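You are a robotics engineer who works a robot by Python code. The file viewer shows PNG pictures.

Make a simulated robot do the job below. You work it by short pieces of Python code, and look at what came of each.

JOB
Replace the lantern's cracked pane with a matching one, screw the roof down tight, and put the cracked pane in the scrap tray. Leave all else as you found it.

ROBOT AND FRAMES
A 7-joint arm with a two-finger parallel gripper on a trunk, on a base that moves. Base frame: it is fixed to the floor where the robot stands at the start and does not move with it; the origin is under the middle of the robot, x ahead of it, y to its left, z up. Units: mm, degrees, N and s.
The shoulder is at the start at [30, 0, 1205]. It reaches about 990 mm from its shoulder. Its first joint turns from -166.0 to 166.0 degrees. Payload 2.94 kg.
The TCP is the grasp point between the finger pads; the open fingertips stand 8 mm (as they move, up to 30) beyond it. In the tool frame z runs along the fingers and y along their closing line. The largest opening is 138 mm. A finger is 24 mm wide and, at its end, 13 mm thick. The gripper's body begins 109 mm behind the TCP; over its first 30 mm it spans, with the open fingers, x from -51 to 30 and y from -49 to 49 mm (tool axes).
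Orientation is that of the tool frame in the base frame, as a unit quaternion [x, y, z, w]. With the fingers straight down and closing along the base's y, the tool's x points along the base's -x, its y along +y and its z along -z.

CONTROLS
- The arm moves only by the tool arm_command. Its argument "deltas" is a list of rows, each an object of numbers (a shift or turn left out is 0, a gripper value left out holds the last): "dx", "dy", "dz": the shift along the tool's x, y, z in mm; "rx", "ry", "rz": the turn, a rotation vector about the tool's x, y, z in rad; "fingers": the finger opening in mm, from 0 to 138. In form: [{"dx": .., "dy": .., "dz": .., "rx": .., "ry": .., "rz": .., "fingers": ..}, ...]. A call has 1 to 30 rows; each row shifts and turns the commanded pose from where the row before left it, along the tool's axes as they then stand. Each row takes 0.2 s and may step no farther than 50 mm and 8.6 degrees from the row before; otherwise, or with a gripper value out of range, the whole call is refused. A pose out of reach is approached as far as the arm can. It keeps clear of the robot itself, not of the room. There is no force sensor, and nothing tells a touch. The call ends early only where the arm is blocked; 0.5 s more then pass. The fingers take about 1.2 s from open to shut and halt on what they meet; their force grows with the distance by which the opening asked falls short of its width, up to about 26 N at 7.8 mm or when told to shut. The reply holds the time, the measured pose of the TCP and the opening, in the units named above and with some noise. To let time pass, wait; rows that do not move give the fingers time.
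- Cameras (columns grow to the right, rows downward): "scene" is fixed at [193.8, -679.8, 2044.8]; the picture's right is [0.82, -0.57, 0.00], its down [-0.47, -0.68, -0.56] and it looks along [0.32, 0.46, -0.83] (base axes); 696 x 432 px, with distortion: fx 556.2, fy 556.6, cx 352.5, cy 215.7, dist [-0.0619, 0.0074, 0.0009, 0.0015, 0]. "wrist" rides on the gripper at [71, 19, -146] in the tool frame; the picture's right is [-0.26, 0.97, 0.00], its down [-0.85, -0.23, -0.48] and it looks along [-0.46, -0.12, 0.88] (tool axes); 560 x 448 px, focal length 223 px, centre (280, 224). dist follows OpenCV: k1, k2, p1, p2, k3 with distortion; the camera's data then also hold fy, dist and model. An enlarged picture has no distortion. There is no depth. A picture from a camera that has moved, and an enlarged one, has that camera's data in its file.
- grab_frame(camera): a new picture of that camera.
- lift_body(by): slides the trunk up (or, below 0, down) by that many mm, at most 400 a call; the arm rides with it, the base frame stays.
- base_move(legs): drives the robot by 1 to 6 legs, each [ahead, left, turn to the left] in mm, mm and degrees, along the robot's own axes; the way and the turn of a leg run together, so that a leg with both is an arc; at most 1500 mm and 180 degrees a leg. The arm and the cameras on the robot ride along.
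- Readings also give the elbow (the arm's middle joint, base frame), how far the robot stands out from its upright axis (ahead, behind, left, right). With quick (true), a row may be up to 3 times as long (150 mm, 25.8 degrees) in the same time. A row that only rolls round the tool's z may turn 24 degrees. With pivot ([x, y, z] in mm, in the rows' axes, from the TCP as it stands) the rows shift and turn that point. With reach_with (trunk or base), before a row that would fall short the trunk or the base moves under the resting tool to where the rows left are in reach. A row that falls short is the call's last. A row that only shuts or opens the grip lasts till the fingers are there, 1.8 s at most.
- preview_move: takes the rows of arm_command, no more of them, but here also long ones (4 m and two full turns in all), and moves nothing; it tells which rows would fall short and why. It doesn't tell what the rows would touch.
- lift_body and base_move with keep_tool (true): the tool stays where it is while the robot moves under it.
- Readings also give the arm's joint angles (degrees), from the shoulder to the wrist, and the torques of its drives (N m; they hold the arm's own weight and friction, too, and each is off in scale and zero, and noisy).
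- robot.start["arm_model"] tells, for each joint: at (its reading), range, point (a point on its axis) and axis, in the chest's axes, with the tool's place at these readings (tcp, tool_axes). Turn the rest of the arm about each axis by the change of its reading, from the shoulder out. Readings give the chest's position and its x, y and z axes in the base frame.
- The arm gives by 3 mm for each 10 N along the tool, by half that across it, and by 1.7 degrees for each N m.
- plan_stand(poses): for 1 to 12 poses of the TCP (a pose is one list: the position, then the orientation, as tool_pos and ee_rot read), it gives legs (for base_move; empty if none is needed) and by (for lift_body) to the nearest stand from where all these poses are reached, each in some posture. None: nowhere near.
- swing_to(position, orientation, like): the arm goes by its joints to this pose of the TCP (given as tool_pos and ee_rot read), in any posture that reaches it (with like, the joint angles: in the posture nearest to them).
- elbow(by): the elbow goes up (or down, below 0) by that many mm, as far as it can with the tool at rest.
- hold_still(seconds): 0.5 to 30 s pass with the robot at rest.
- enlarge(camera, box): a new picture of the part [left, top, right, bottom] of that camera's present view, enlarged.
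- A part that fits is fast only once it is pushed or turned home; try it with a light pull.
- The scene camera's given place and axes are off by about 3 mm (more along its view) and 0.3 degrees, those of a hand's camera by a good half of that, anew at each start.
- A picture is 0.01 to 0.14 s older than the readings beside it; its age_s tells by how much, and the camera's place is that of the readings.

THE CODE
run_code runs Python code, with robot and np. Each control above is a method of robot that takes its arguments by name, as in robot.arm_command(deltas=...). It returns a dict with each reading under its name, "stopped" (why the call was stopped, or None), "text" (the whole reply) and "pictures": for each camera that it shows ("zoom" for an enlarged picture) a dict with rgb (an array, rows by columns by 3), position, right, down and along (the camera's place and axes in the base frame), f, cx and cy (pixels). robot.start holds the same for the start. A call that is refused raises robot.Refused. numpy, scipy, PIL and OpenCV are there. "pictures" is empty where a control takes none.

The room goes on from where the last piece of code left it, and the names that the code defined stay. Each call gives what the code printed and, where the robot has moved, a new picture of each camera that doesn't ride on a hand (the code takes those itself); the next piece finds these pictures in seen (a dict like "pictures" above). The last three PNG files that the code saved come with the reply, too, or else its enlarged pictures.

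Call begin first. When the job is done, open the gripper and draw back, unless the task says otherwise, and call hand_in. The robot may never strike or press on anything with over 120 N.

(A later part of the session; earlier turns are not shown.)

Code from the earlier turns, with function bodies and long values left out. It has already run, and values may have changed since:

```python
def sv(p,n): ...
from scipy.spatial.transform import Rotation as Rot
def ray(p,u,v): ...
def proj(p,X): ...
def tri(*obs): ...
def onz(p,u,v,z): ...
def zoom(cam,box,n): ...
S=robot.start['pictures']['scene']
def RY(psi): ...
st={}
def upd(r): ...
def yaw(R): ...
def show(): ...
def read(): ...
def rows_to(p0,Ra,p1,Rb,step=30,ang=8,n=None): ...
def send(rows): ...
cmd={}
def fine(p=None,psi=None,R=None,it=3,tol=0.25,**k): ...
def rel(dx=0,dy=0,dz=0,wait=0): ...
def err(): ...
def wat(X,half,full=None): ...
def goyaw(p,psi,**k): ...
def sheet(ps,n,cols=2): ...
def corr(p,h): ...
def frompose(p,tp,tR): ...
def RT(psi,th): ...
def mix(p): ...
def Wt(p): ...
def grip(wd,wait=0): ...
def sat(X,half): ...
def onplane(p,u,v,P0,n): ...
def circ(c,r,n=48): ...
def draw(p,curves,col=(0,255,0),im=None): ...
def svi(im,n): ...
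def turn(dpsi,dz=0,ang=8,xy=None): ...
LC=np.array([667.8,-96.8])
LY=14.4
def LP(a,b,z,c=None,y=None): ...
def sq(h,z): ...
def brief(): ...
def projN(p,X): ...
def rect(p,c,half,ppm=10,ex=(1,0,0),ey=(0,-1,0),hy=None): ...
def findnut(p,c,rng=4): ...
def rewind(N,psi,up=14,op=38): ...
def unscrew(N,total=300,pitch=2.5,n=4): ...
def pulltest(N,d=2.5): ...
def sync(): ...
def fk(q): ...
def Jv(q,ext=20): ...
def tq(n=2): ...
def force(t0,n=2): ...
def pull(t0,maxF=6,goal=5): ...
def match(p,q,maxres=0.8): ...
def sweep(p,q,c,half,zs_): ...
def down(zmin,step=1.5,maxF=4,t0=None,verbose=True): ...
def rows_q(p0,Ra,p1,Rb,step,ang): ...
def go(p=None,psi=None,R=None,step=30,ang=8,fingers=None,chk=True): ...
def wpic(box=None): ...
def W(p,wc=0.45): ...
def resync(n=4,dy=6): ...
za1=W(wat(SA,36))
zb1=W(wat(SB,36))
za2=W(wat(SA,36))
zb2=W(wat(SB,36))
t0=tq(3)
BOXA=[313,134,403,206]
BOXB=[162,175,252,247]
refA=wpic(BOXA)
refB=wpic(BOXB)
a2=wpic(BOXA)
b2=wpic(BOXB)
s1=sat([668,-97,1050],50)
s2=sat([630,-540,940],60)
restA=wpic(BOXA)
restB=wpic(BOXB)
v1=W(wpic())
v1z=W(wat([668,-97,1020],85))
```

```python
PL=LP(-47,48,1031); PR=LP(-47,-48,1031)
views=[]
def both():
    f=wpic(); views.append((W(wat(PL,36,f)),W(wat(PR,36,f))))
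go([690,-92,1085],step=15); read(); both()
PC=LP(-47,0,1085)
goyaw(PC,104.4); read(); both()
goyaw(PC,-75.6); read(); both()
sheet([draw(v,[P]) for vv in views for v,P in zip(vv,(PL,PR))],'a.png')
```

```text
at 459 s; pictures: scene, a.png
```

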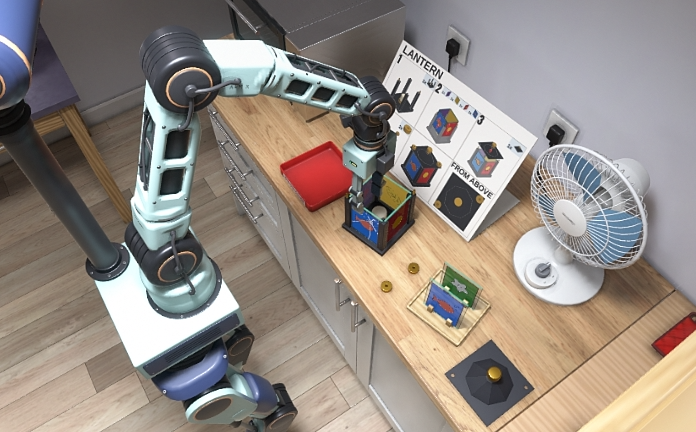

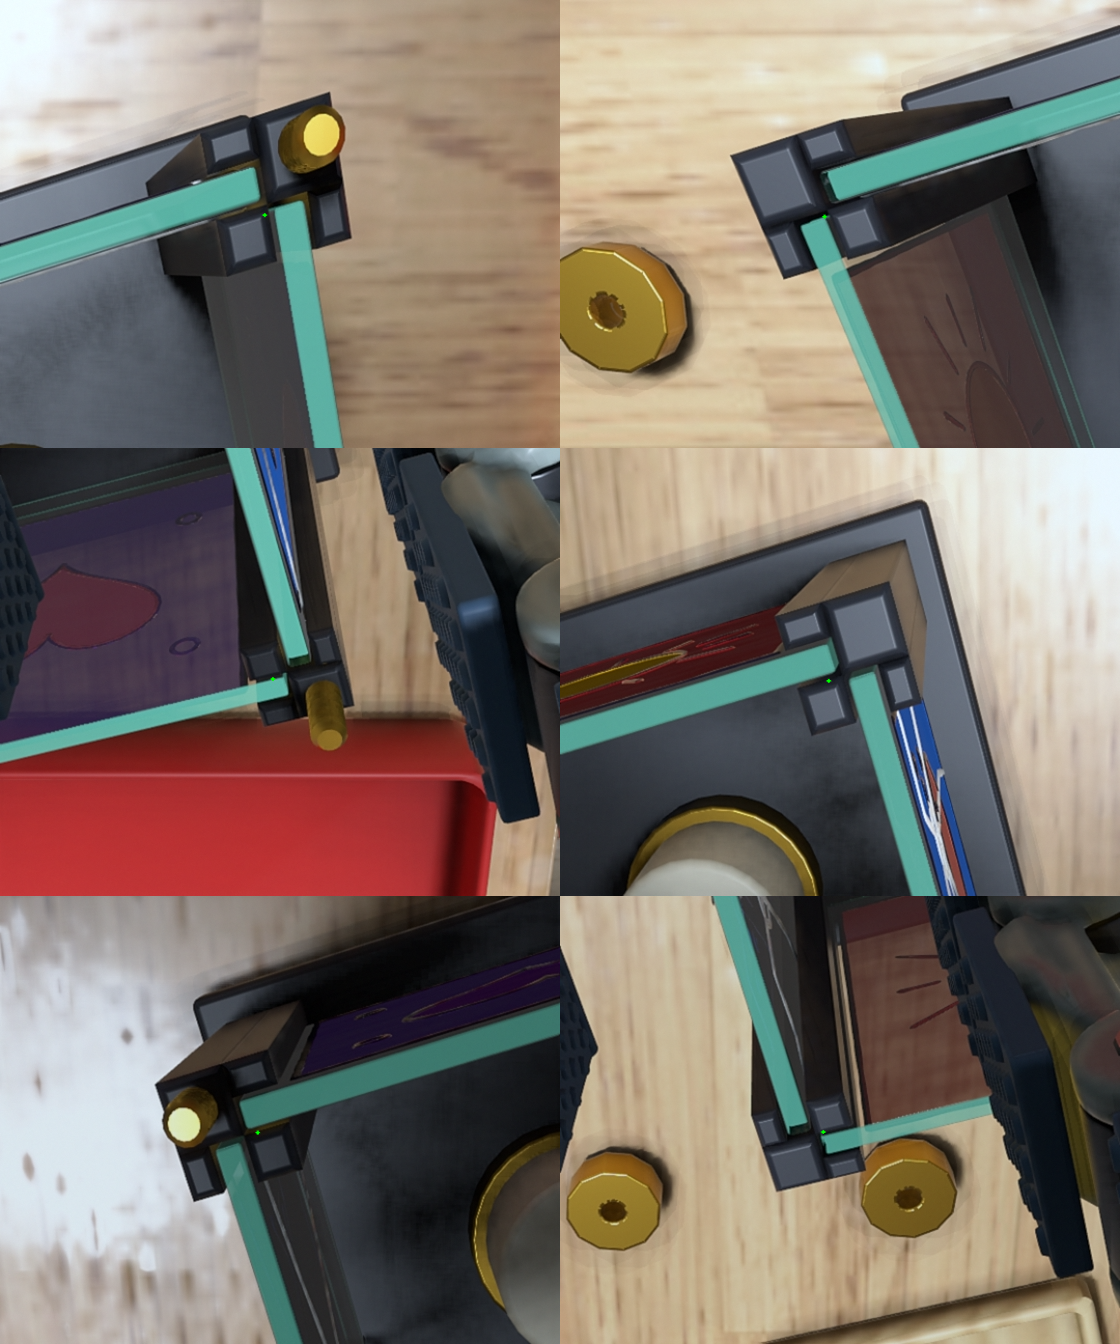

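```python
def T3(side,*uvs): return tri(*[(views[i][side],*uv) for i,uv in enumerate(uvs)])
def toL(X):
    y=np.radians(LY); d=np.array(X[:2])-LC
    return np.array([d[0]*np.cos(y)+d[1]*np.sin(y),-d[0]*np.sin(y)+d[1]*np.cos(y),X[2]])
for nm,s_,uvs in [('paneL',0,[(256,183),(298,209),(227,251)]),('paneR',1,[(272,186),(302,225),(237,228)]),
  ('inL',0,[(250,239),(262,213),(273,259)]),('outL',0,[(230,145),(321,195),(201,276)]),
  ('inR',1,[(300,226),(266,259),(267,216)]),('outR',1,[(267,143),(341,236),(211,236)]),
  ('stud',0,[(321,133),(329,292),(182,228)])]:
    X,r=T3(s_,*uvs); print(nm,X,r,toL(X))
ex=LP(0,-1,0)-LP(0,0,0); ey=LP(-1,0,0)-LP(0,0,0)
def grid(im,ppm,st_=5):
    im=im.copy(); h,w_=im.shape[:2]
    for k in range(-100,101):
        x=w_//2+k*st_*ppm;y=h//2+k*st_*ppm
        if 0<=x<w_: im[:8,x]=(255,0,0); im[h//2-3:h//2+4,x]=(255,0,0)
        if 0<=y<h: im[y,:8]=(255,0,0); im[y,w_//2-3:w_//2+4]=(255,0,0)
    return im
ims=[]
for i in (0,1,2):
    for s_,b in ((0,45),(1,-45)):
        im=rect(views[i][s_],LP(-52,b,1032.5),16,14,ex,ey,hy=13)
        ims.append(grid(np.clip((im/255.)**0.6*255,0,255).astype(np.uint8),14))
sheet(ims,'a.png')
```

```text
paneL [ 606.2  -63.8 1027.9] [1.1, 0.5, 0.7] [ -51.46   47.28 1027.9 ]
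paneR [ 630.2 -155.1 1027.4] [0.9, 0.5, 0.5] [ -50.92  -47.12 1027.4 ]
inL [ 612.4  -64.5 1030.3] [1.1, 0.6, 0.6] [ -45.63   45.06 1030.3 ]
outL [ 602.4  -67.  1028.7] [0.8, 0.3, 0.5] [ -55.93   45.13 1028.7 ]
inR [ 635.1 -151.2 1030.3] [0.7, 0.4, 0.4] [ -45.2   -44.56 1030.3 ]
outR [ 625.2 -154.  1031.1] [1.1, 0.8, 0.8] [ -55.49  -44.81 1031.1 ]
stud [ 602.3  -58.6 1045. ] [0.9, 0.5, 0.4] [ -53.94   53.29 1045.  ]
at 459 s; pictures: a.png
```

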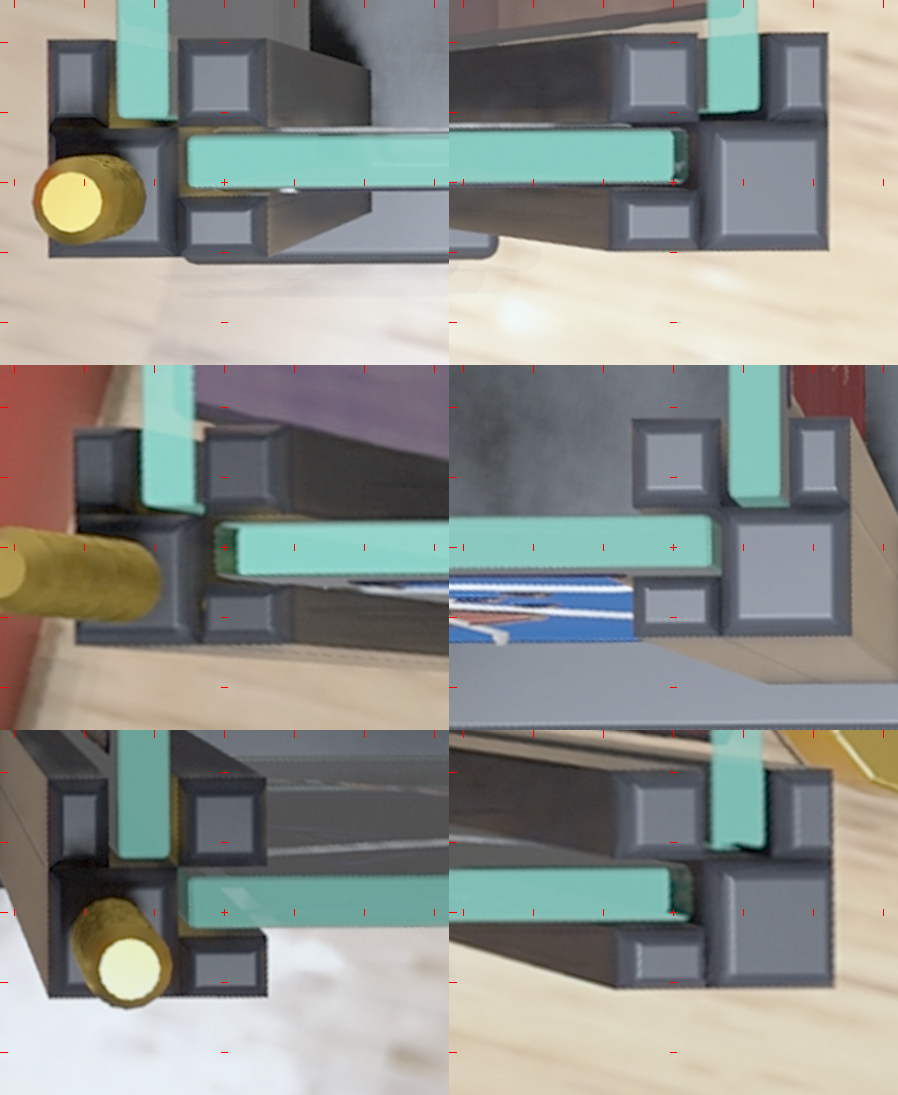

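```python
print('mw corner',onz(S,307,121,912),onz(S,376,92,912))
go([cmd['p'][0],cmd['p'][1],1130]); goyaw([620,130,1130],0); read()
t1=W(wpic())
go([560,160,1100]); read(); show()
t2=W(wpic())
ims=[grid(rect(t,[640,170,909],220,1.4,(0,-1,0),(-1,0,0),hy=160),1.4,50) if False else rect(t,[640,170,909],200,1.5,(0,-1,0),(-1,0,0),hy=160) for t in (t1,t2)]
sheet([t1,t2]+ims,'a.png')
```

```text
mw corner [707.3 294.1 912. ] [934.6 279.1 912. ]
t 463.7 p [ 561.7  160.3 1100.3] yaw 0.2 z [ 0. -0. -1.] grip 49.6 j [-22.7, 14.3, 11.8, 111.1, -3.8, 54.9, 36.1] tq [0.48, -15.73, 0.23, -8.58, 0.14, 0.14, 0.04] stop None
at 464 s; pictures: scene, a.png
```

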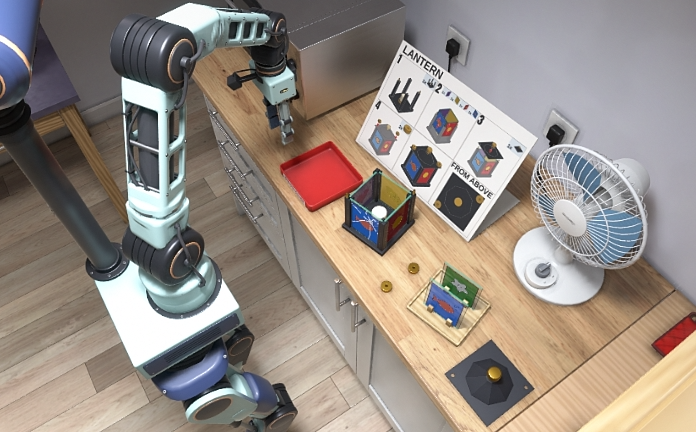

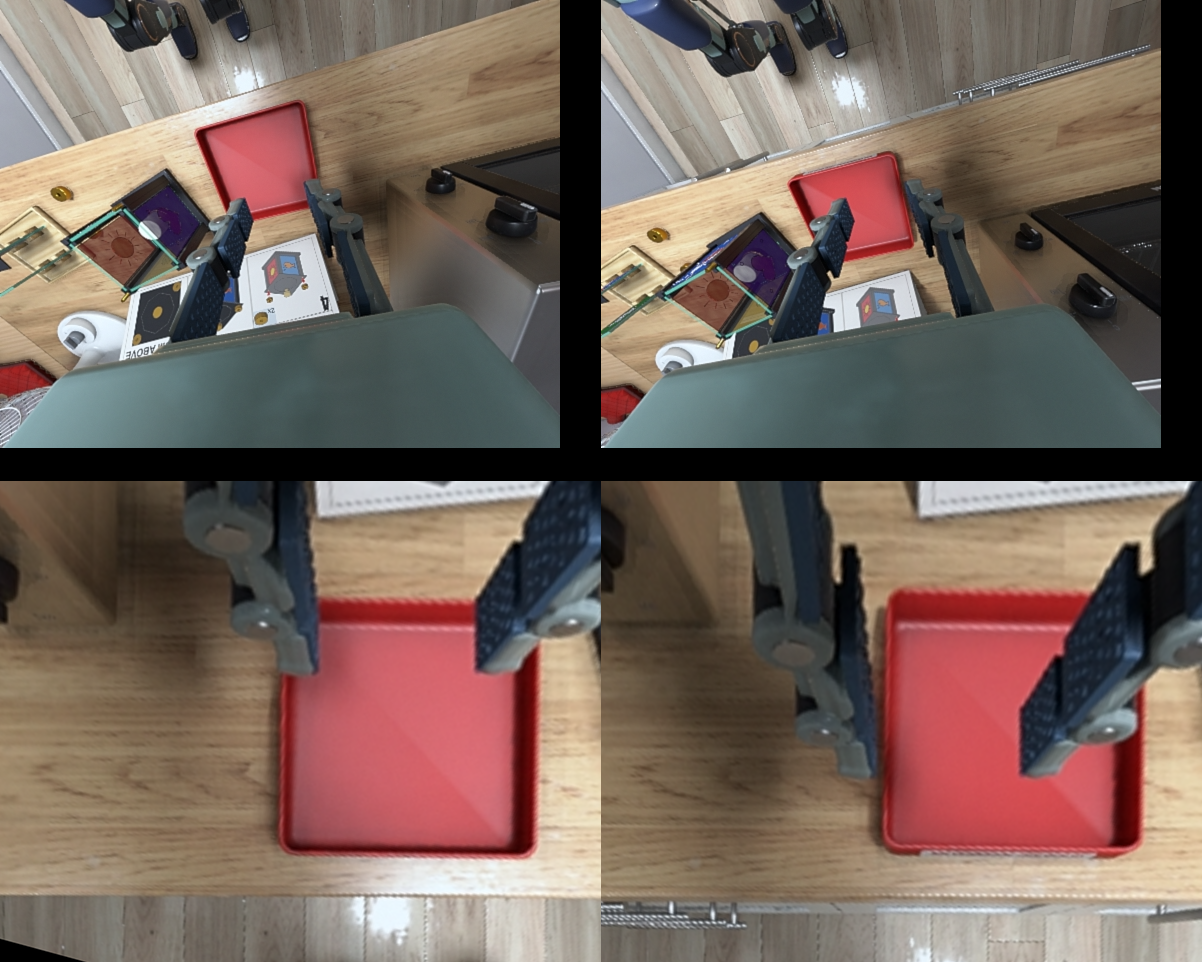

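```python
def RL(th,psi=90): return Rot.from_euler('y',-th,degrees=True).as_matrix()@RY(psi)
print(RL(77)[:,2],RL(77)[:,1])
def prev(way):
    p=cmd['p'].copy();R=cmd['R'].copy();rows=[]
    for q,Rq in way:
        rr,p,R=rows_q(p,R,np.array(q,float),Rq,2000,60); rows+=rr
    print(robot.preview_move(deltas=rows)['text'])
for psi in (90,-90):
    prev([([560,200,1150],RY(psi)),([560,275,1100],RY(psi)),([560,275,1050],RL(30,psi)),([555,275,1000],RL(60,psi)),([540,275,936],RL(77,psi)),([490,275,940],RL(77,psi))])
```

```text
[ 0.97  0.   -0.22] [-0.22  0.   -0.97]
every row is in reach
would fall short: row 5, 6, 7 (row 5: the arm would meet the robot's body; short by 34.0 mm and 20.0 degrees; another posture of the arm reaches the last pose; with reach_with the robot looks for a place from which the rows are in reach)
at 464 s; pictures: scene
```

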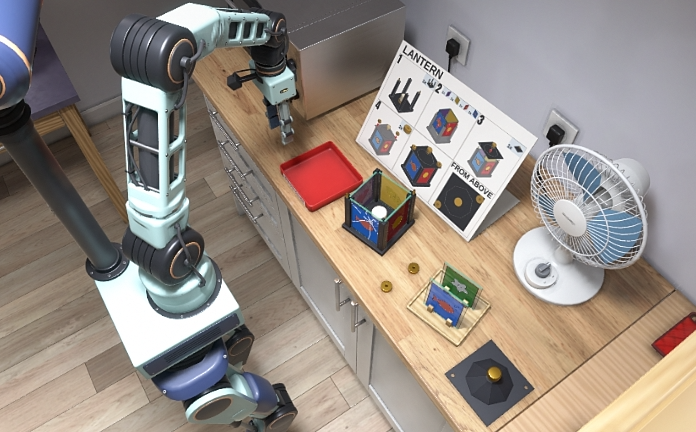

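```python
go([580,100,1140]); grip(22)
PS=np.array([618.2,-109.4,1033.]); PSI=104.67
goyaw([PS[0],PS[1],1120],PSI); resync(6,4)
go([PS[0],PS[1],1066],step=15); read(); print(err())
PL=np.array([606.2,-63.8,1028]);PR=np.array([630.2,-155.1,1028])
za=W(wat(PS,70))
go(PS,step=8); read(); print(err())
zb=W(wat(PS+[4,-15,0],80))
sheet([draw(z,[[PL,PR]]) for z in (za,zb)],'a.png')
T=Wt(za); 
```

```text
resync [ 0.56  0.88  0.22 -0.07 -0.21  0.09] [0.45 0.34 0.75 0.08 0.11 0.17]
[-0.17 -1.34  0.04  0.05  0.07  0.11]
[ 0.22 -1.25 -0.06  0.05  0.07  0.11]
at 479 s; pictures: scene, a.png
```

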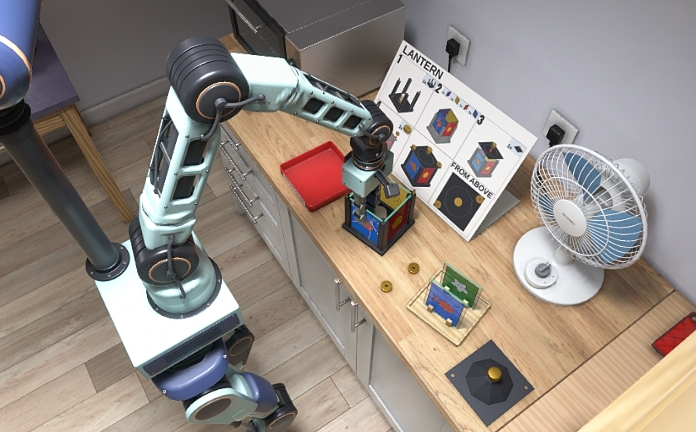

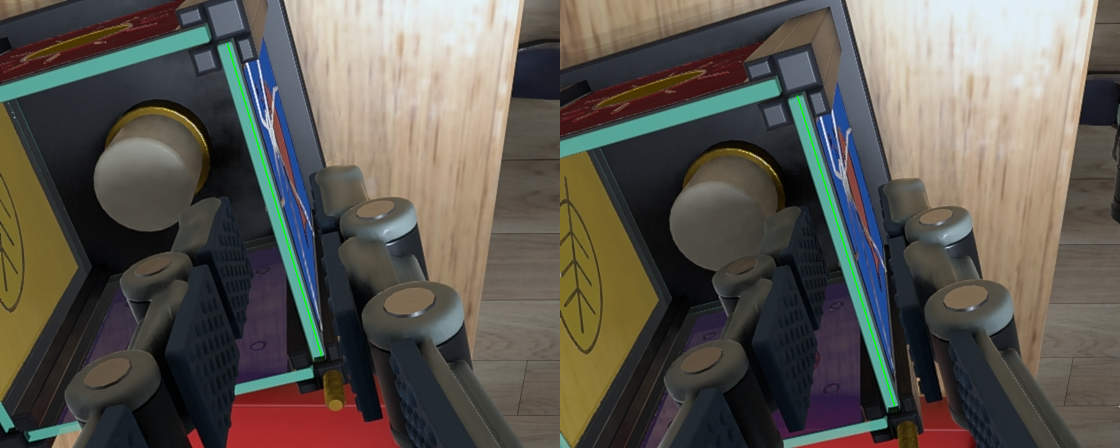

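```python
t0=tq(3)
grip(10,1); print(grip(0,1)); print(force(t0)); show()
g0=W(wat(PS+[4,-15,0],80))
crack=dict(cp=cmd['p'].copy(),tp=st['p'].copy())
for dz in (2,3,5,10):
    go(cmd['p']+[0,0,dz],step=4); F=force(t0); print(st['p'],F)
    if F[2]>7: break
g1=W(wat(PS+[4,-15,20],80))
sheet([draw(z,[[PL,PR]]) for z in (g0,g1)],'a.png')
```

```text
4.0
[ 0.1 -0.1  0.1]
t 482.2 p [ 618.4 -110.6 1033. ] yaw 104.8 z [-0.  0. -1.] grip 4.0 j [11.5, 19.4, 7.0, 116.9, -3.3, 44.0, -107.4] tq [-0.11, -17.69, 0.08, -7.27, 0.05, -0.06, 0.01] stop None
[ 618.2 -110.6 1033.8] [ 0.2 -0.   0.1]
[ 618.4 -110.3 1037.9] [ 0.1 -0.1  0.3]
[ 617.8 -110.7 1043.8] [ 0.2 -0.1  0.6]
[ 618.  -111.8 1052.4] [ 0.4 -0.1 -0.1]
at 487 s; pictures: scene, a.png
```

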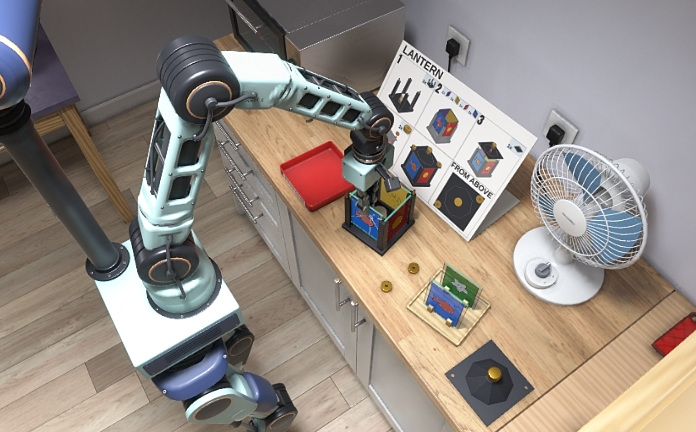

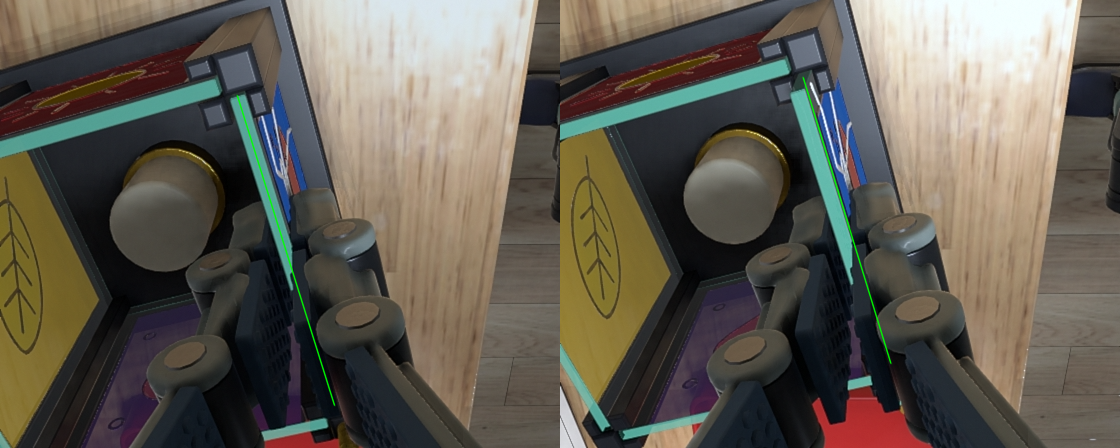

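```python
BOXP=[213,92,303,164]
refs={}
for zt in (1080,1110,1134):
    go([PS[0],PS[1],zt],step=6); print(st['p'],force(t0))
for zt in (1134,1142,1148,1160):
    go([PS[0],PS[1],zt],step=4); read()
    refs[zt]=(W(wpic(BOXP)),sat([618,-109,1035],36),err())
sheet([refs[k][0] for k in refs],'a.png'); sheet([refs[k][1] for k in refs],'b.png')
print([refs[k][2] for k in refs])
```

```text
[ 617.6 -111.6 1079.3] [-0.4 -0.1  0.4]
[ 618.1 -111.4 1109.5] [ 1.  -0.1  0.2]
[ 617.5 -111.  1133.3] [ 1.2 -0.3  0.2]
[array([-1.  , -0.22, -0.86,  0.12,  0.16,  0.11]), array([ 1.5 , -1.71,  0.54,  0.12,  0.16,  0.11]), array([ 0.9 , -1.21,  0.84,  0.12,  0.16,  0.11]), array([-1.01, -1.01, -0.16,  0.12,  0.16,  0.11])]
at 498 s; pictures: scene, a.png, b.png
```

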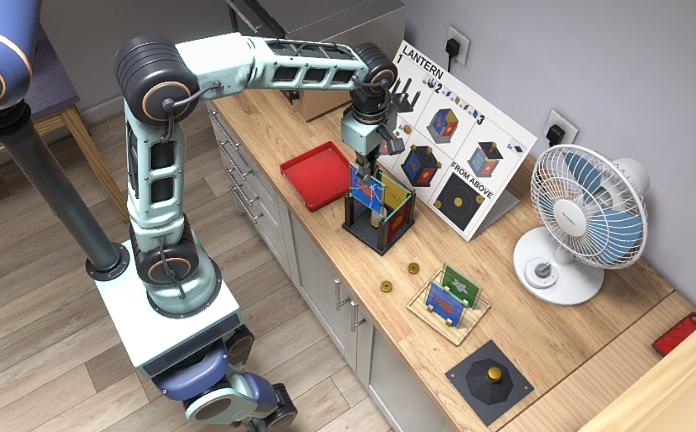

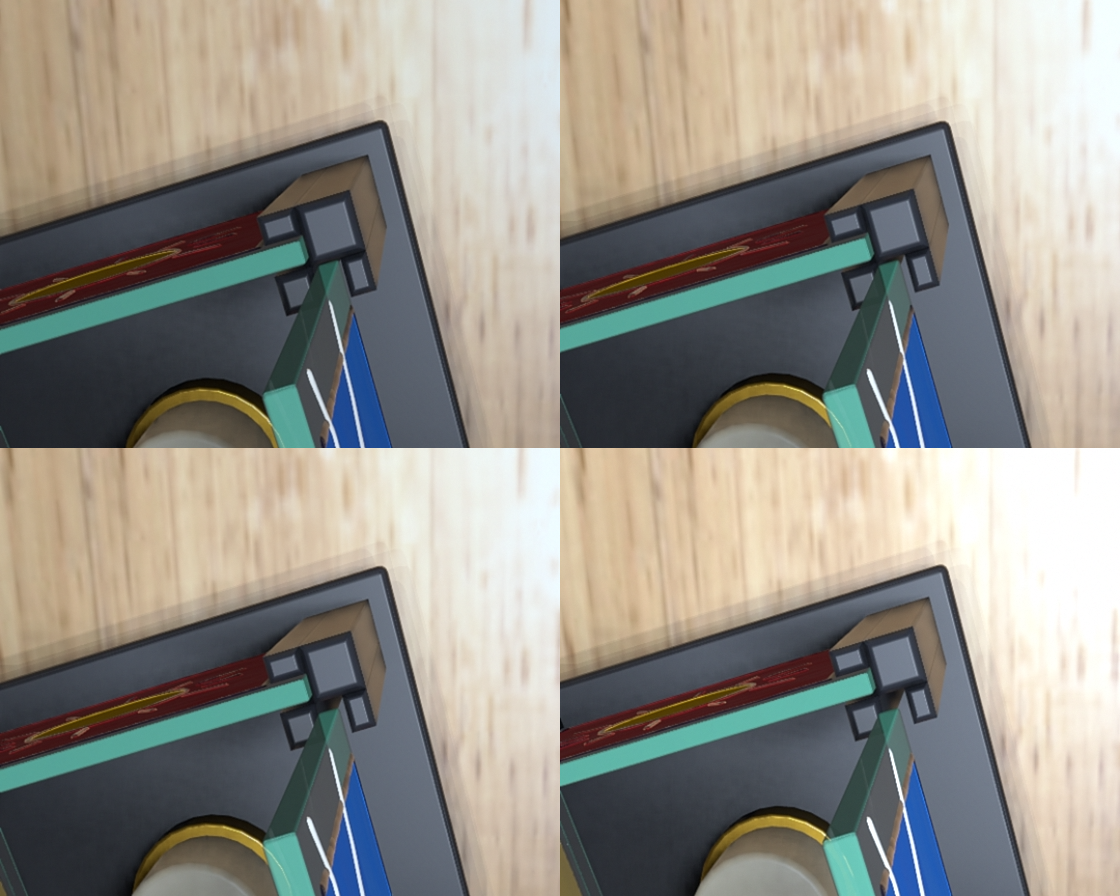

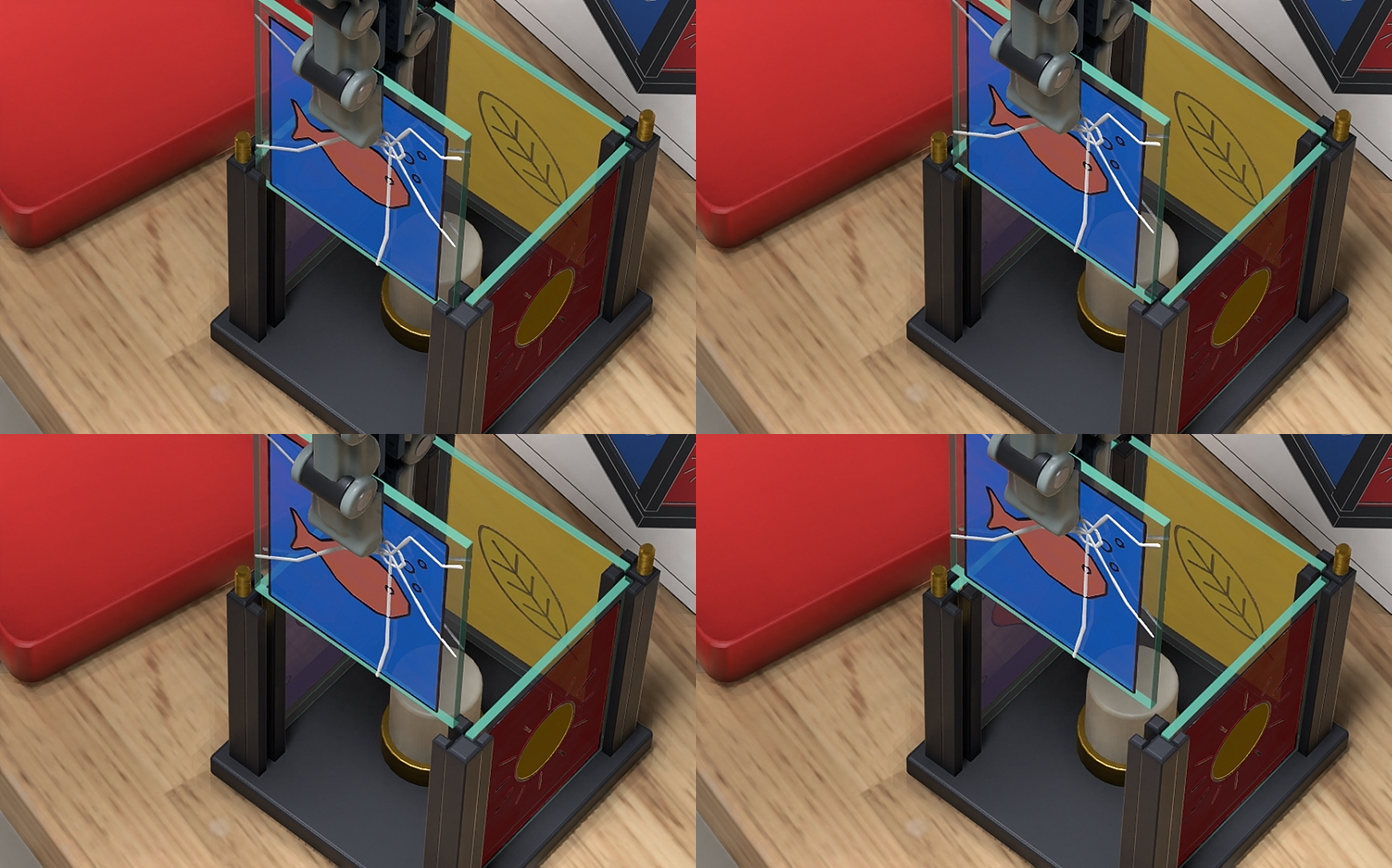

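```python
nrm=np.array([np.cos(np.radians(14.67)),np.sin(np.radians(14.67)),0])
s_=refs[1160][1]
a=onplane(s_,460,272,PS,nrm); b=onplane(s_,475,89,PS,nrm); print(a,b,b-a)
go([PS[0],PS[1],1185],step=12)
goyaw([570,275,1160],90,step=25)
go([560,275,1100]); 
go([555,275,1040],R=RL(40),step=15,ang=5)
go([545,275,985],R=RL(77),step=15,ang=5); read(); show(); print(err())
sv(sat([590,275,960],50),'a.png'); sv(wpic(),'b.png')
```

```text
[ 631.2 -159.1 1051.2] [ 631.2 -159.1 1159.2] [  0.   0. 108.]
t 509.0 p [544.5 273.7 984.1] yaw 89.3 z [ 0.97  0.   -0.23] grip 4.0 j [-81.5, 52.9, -4.3, 125.3, -100.8, 73.0, 89.0] tq [0.48, -21.72, -3.19, -1.71, -0.02, 2.38, 0.05] stop None
[-0.47 -1.33 -0.87  0.16  0.25  0.03]
at 509 s; pictures: scene, a.png, b.png
```

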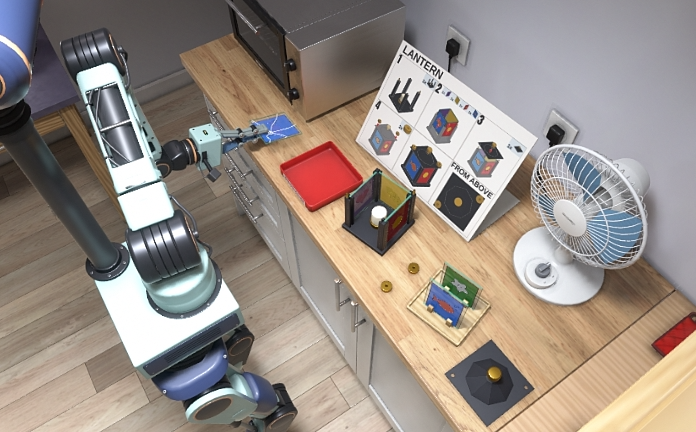

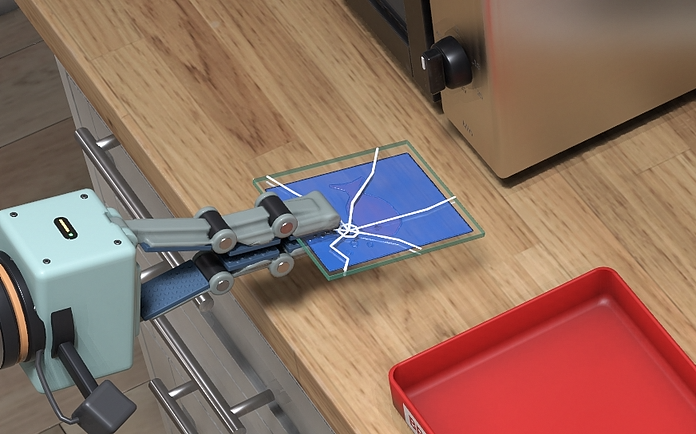

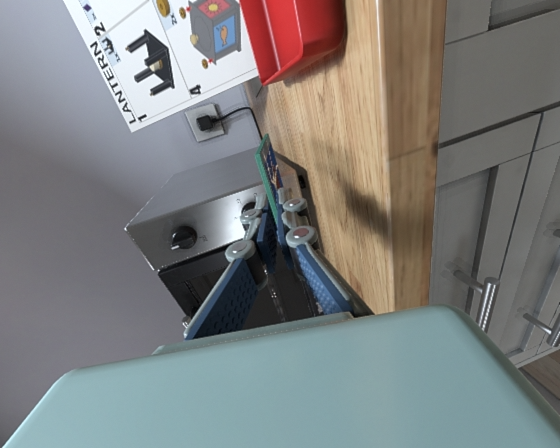

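```python
go([545,275,948],step=8); read(); print(err())
t0=tq(3)
print(down(933,step=1.5,maxF=1.8,t0=t0)); show()
sheet([wpic([230,120,380,240]),sat([590,275,930],40)],'a.png')
```

```text
[ 0.85 -1.64 -0.5   0.16  0.25  0.03]
  cmd 946.5 [545.3 275.  946.3] F [ 0.  -0.1 -0. ]
  cmd 944.9 [544.4 274.4 945. ] F [-0.1 -0.  -0.1]
  cmd 943.4 [544.  273.5 944. ] F [-0.1 -0.2 -0.1]
  cmd 941.9 [544.  274.5 942.5] F [-0.3 -0.2  0.1]
  cmd 940.4 [545.2 274.3 941.3] F [-0.2 -0.2  0.2]
  cmd 938.8 [543.4 274.  939.6] F [-0.2 -0.1  0.2]
  cmd 937.3 [544.1 274.6 938.8] F [-0.2 -0.3  0.1]
  cmd 935.8 [543.6 274.7 936.6] F [-0.1 -0.2 -1.5]
  cmd 934.2 [544.  275.3 935.5] F [ 0.5 -0.2 -2.6]
True
t 521.6 p [544.  275.3 935.5] yaw 89.3 z [ 0.97  0.   -0.22] grip 4.0 j [-81.5, 61.6, -3.9, 120.7, -101.2, 74.1, 93.0] tq [0.1, -21.59, -2.78, -1.08, 0.13, 1.73, 0.06] stop None
at 522 s; pictures: scene, a.png
```

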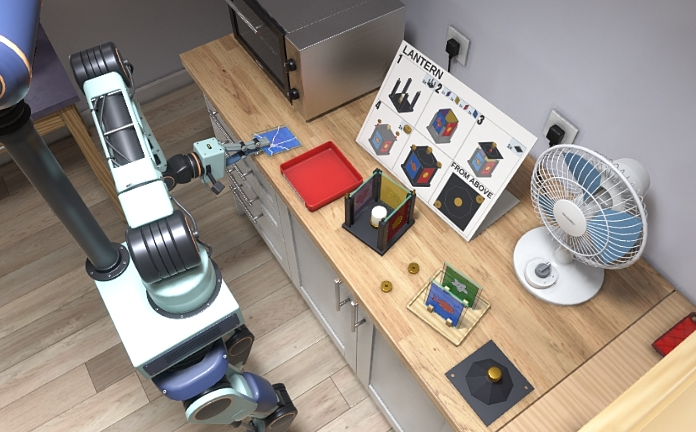

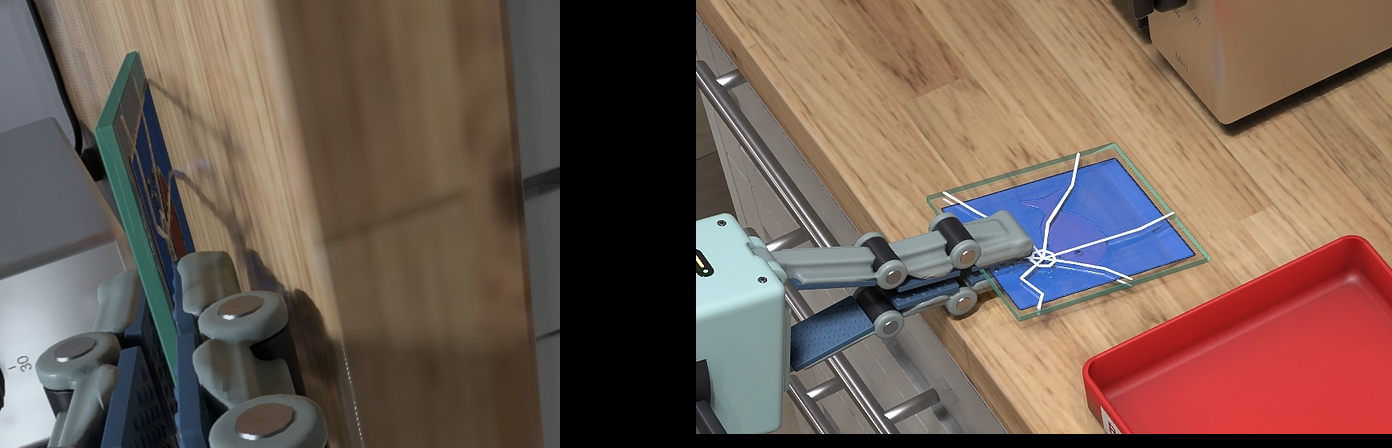

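```python
def tcp_for(corner,th,w): return np.array(corner,float)-RL(th)@np.array([0,w/2+13,28.6])
c0=np.array([544.5,275,936.0])+RL(77)@np.array([0,15,28.6]); print(c0)
go([545,275,936.0])
for w_ in (10,16,22,28,34):
    grip(w_); go(tcp_for([c0[0],275,c0[2]-(1 if w_<34 else 2)],77,w_),R=RL(77))
read(); show()
ims=[sat([590,275,930],40)]
prev([(tcp_for([561,275,912],60,34),RL(60)),(tcp_for([552,275,912],40,34),RL(40)),(tcp_for([536,275,912],25,34),RL(25))])
for cx,th in ((565,69),(561,60),(556,50),(552,40)):
    go(tcp_for([cx,275,912.5],th,34),R=RL(th),ang=3,step=4)
read(); show(); print(err())
ims.append(sat([590,275,930],40))
sheet(ims,'a.png'); sv(wpic([200,120,350,240]),'b.png')
```

```text
[568.99 275.   914.95]
t 528.3 p [548.1 273.3 948.2] yaw 89.7 z [ 0.97 -0.   -0.23] grip 33.7 j [-81.0, 59.1, -4.2, 122.1, -101.7, 73.4, 92.0] tq [-0.15, -21.34, -2.97, -1.4, 0.1, 2.29, 0.03] stop None
every row is in reach
t 533.4 p [555.6 275.4 954. ] yaw 89.9 z [ 0.64 -0.   -0.77] grip 33.7 j [-62.0, 35.4, 0.8, 124.5, -91.5, 35.4, 57.6] tq [-0.05, -19.91, -1.27, -4.67, -0.27, 1.33, 0.11] stop None
[-1.06  0.36  0.31 -0.11 -0.02 -0.22]
at 533 s; pictures: scene, a.png, b.png
```

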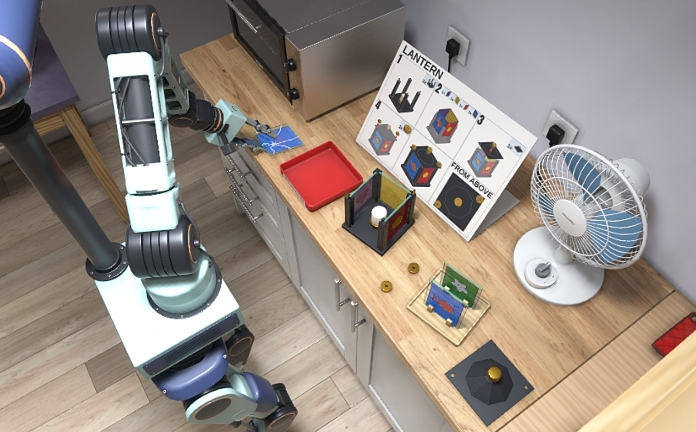

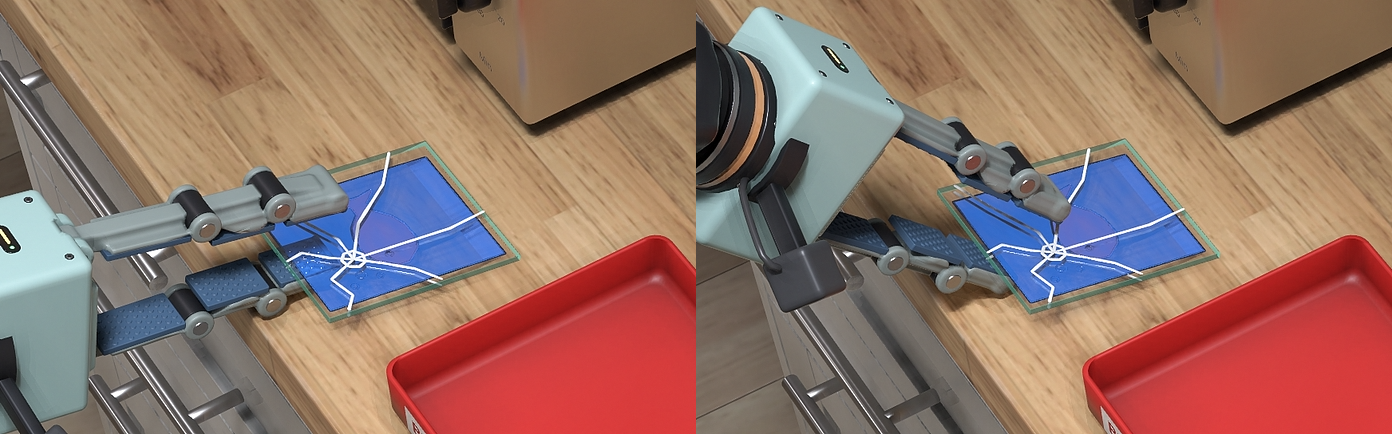

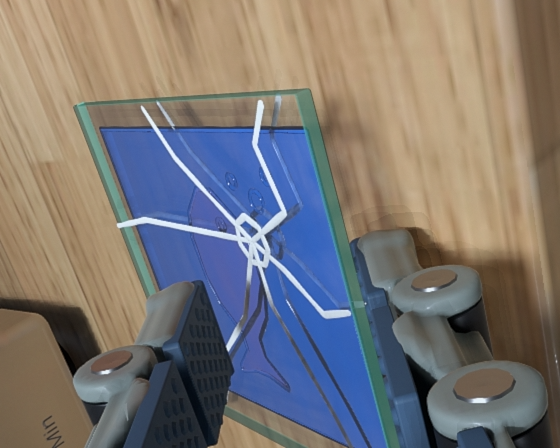

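```python
ims=[]
for cx,th in ((547,36),(542,30),(536,25),(530,25)):
    go(tcp_for([cx,275,912.0],th,34),R=RL(th),ang=2,step=2); read()
    ims.append(wpic([200,120,350,240]))
show()
sheet(ims,'a.png'); sv(sat([590,275,930],40),'b.png')
```

```text
t 538.7 p [544.  274.5 950.1] yaw 89.8 z [ 0.42 -0.   -0.91] grip 33.7 j [-48.9, 32.5, 9.3, 120.3, -65.9, 28.4, 25.9] tq [0.19, -20.15, 0.47, -5.76, -0.16, 0.37, 0.04] stop None
at 539 s; pictures: scene, a.png, b.png
```

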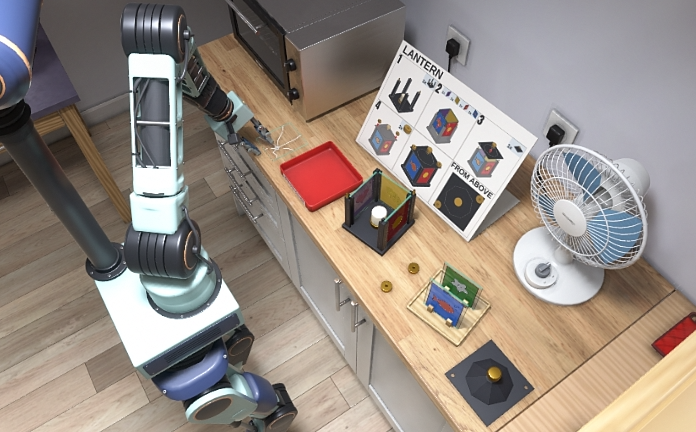

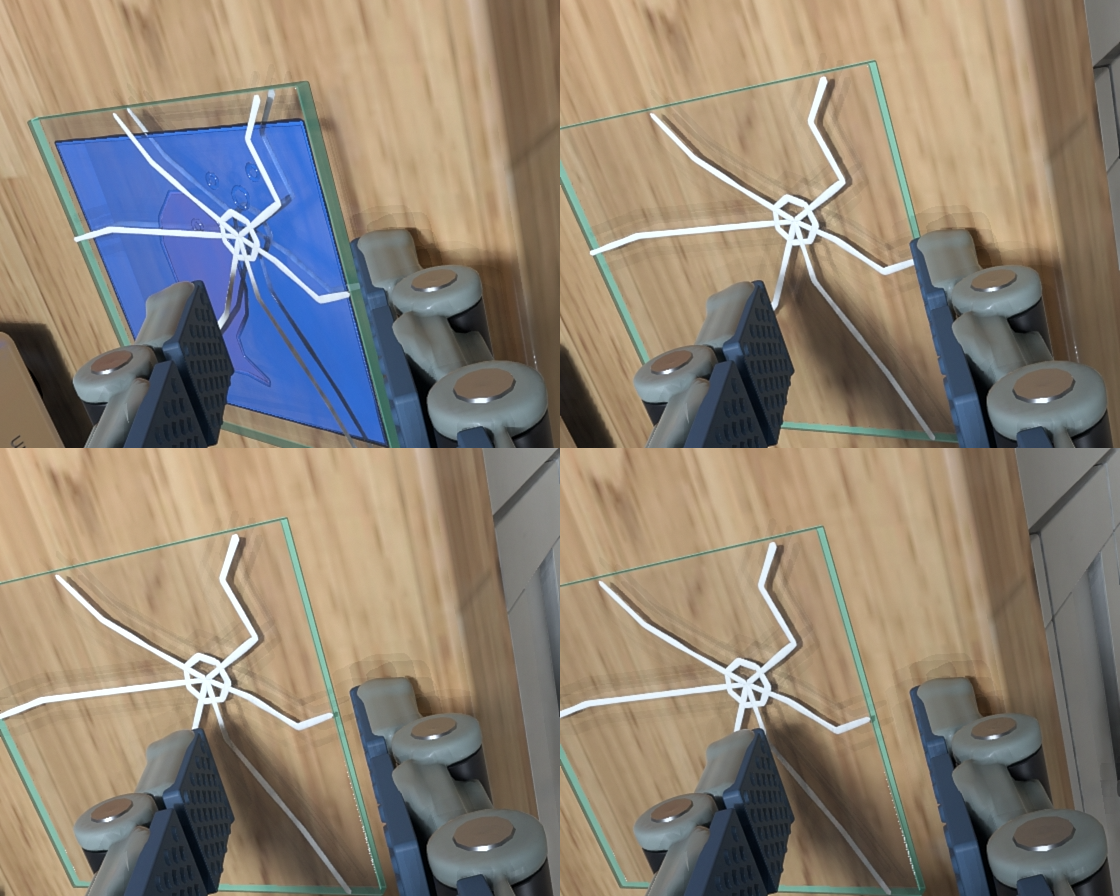

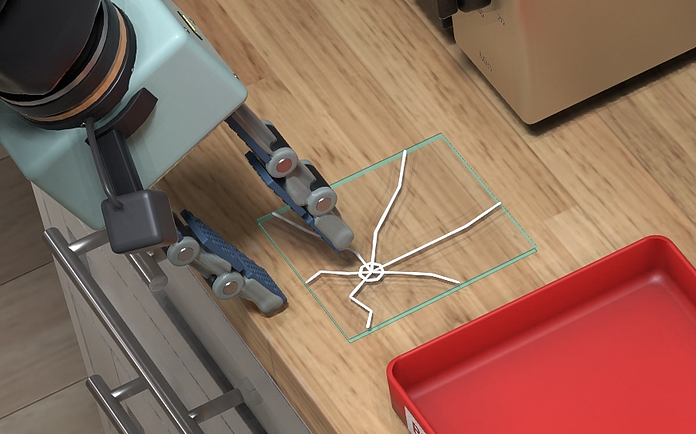

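```python
go(cmd['p']+[0,0,50],step=12)
go([560,260,1130],90,step=20,ang=5); cmd['psi']=90.
grip(22)
goyaw([600,-100,1160],100); goyaw([644,-367,1110],104.4); resync(6,4)
go([644,-367,1075],step=15); read(); show()
QL=np.array([632.2,-321.3,1020.5]);QR=np.array([655.8,-413.3,1020.5])
f=wpic(); q1=(W(wat(QL,36,f)),W(wat(QR,36,f)))
goyaw([700,-352,1085],14.4); read()
f=wpic(); q2=(W(wat(QL,36,f)),W(wat(QR,36,f)))
goyaw([610,-375,1085],14.4); read()
f=wpic(); q3=(W(wat(QL,36,f)),W(wat(QR,36,f))); q3f=W(wat([644,-367,970],75,f))
sheet([draw(z,[P]) for q in (q1,q2,q3) for z,P in zip(q,(QL,QR))],'a.png'); sv(q3f,'b.png')
```

```text
resync [-0.9  -1.15 -0.04  0.16 -0.11 -0.09] [0.6  0.85 0.76 0.05 0.06 0.11]
t 556.2 p [ 642.9 -367.5 1075.2] yaw 104.4 z [-0.   -0.01 -1.  ] grip 21.5 j [39.2, 31.0, 7.5, 89.9, -4.8, 59.5, -134.7] tq [-0.22, -23.88, 0.45, -8.3, 0.07, -0.1, 0.08] stop None
at 561 s; pictures: scene, a.png, b.png
```

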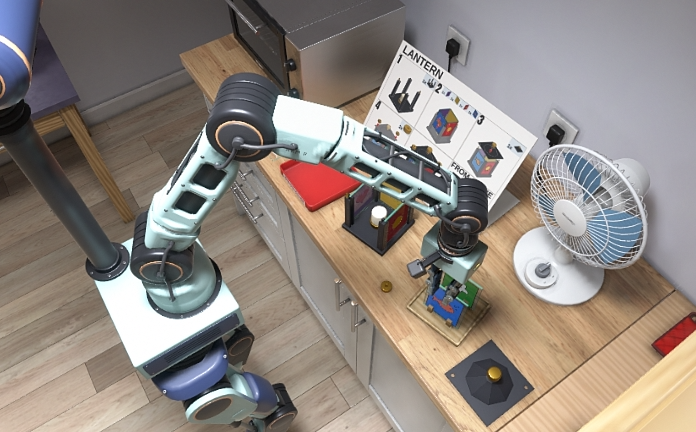

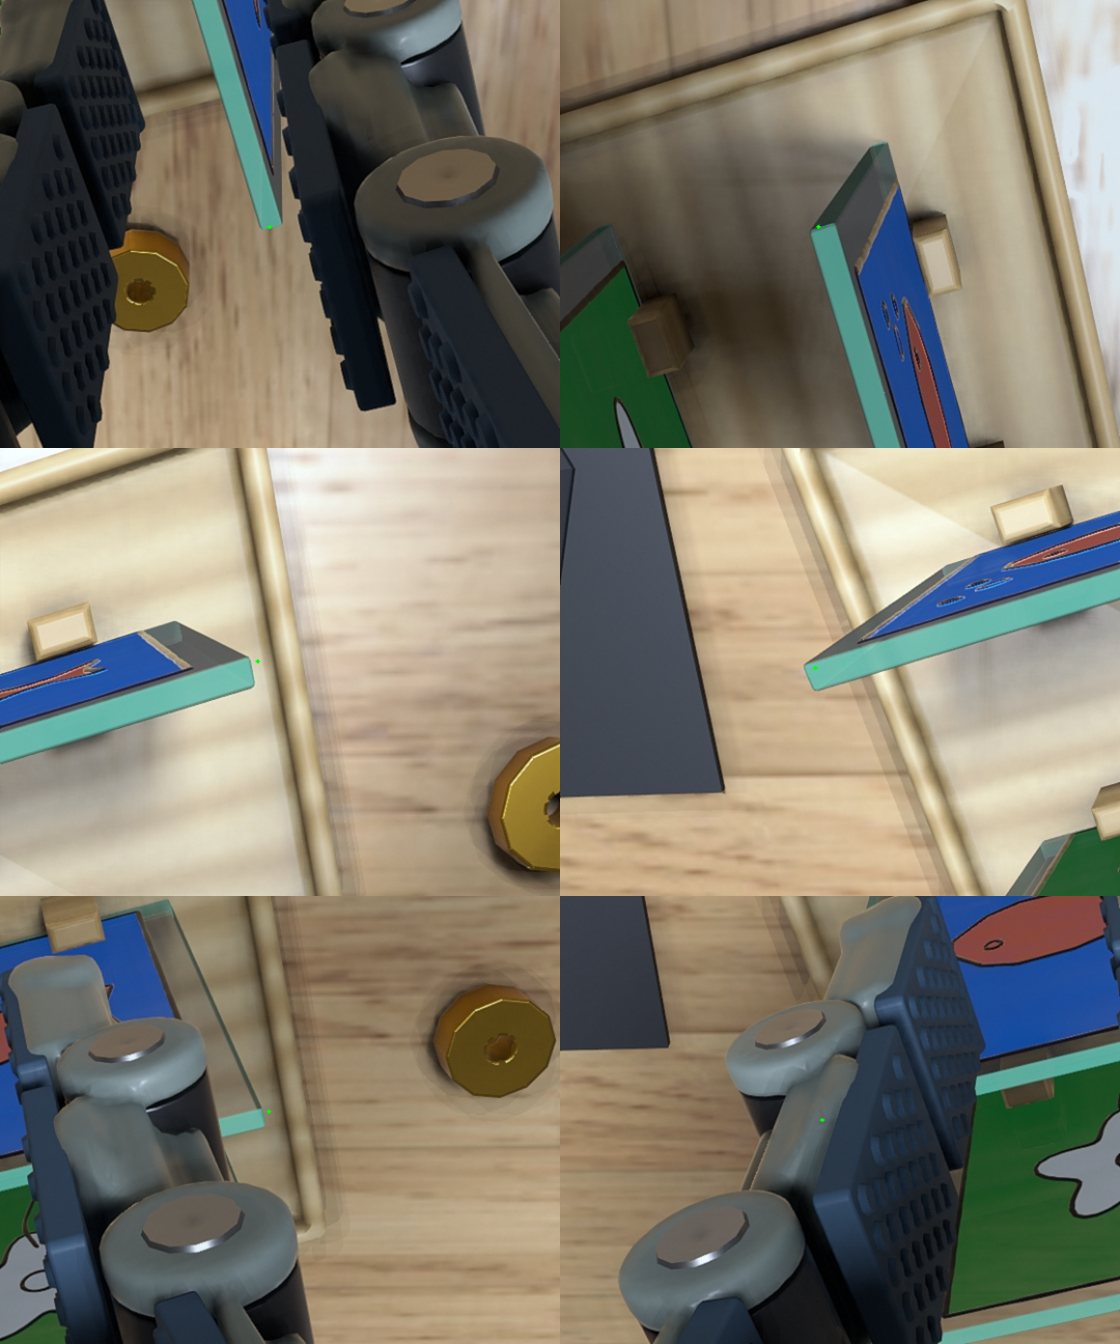

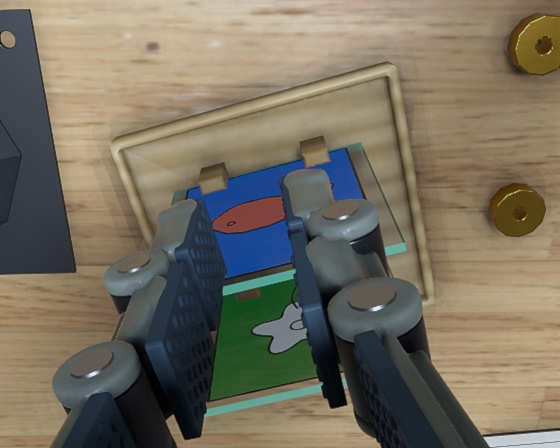

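```python
A_=tri((q1[0],271,228),(q2[0],252,672-448),(q3[0],263,1117-896)); B_=tri((q1[1],823-560,227),(q2[1],810-560,677-448)); print(A_,B_)
d=A_[0]-B_[0]; print(np.linalg.norm(d),np.degrees(np.arctan2(-d[0],d[1])),(A_[0]+B_[0])/2)
print('bottom R',tri((q1[1],878-560,146),(q2[1],957-560,565-448)),'bottom L',tri((q2[0],180,627-448),(q3[0],170,902-896)))
```

```text
(array([ 632.6, -322.3, 1022.4]), [0.7, 0.8, 0.3]) (array([ 655.8, -413.4, 1023.4]), [0.9, 0.9])
94.01303101166343 14.287539135135395 [ 644.2  -367.85 1022.9 ]
bottom R (array([ 651. , -413.9,  911.5]), [0.0, 0.0]) bottom L (array([ 628.5, -322.8,  910.2]), [0.0, 0.0])
at 561 s; pictures: none, as the robot has not moved
```

```python
QS=np.array([643.9,-367.9,1028.])
goyaw([QS[0],QS[1],1075],104.3)
go(QS,step=8); read(); print(err())
zb=W(wat(QS+[4,-15,0],80))
t0=tq(3); grip(10,1); print(grip(0,1)); print(force(t0))
for dz in (3,5,10,15):
    go(cmd['p']+[0,0,dz],step=4); F=force(t0); print(st['p'],F)
    if F[2]>5: break
n1=W(wpic(BOXP))
sheet([draw(zb,[[A_[0],B_[0]]]),n1,refs[1160][0]],'a.png')
```

```text
[-0.39 -1.17 -0.36 -0.33  0.13 -0.18]
3.7
[1.8 0.1 0.2]
[ 644.  -368.8 1031.2] [ 0.3 -0.2  0.9]
[ 642.1 -369.1 1034.2] [ 0.1 -0.2  0.6]
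[ 643.4 -368.2 1044.9] [ 0.6 -0.   0.2]
[ 644.5 -367.5 1060.9] [ 0.3 -0.2  0.5]
at 574 s; pictures: scene, a.png
```

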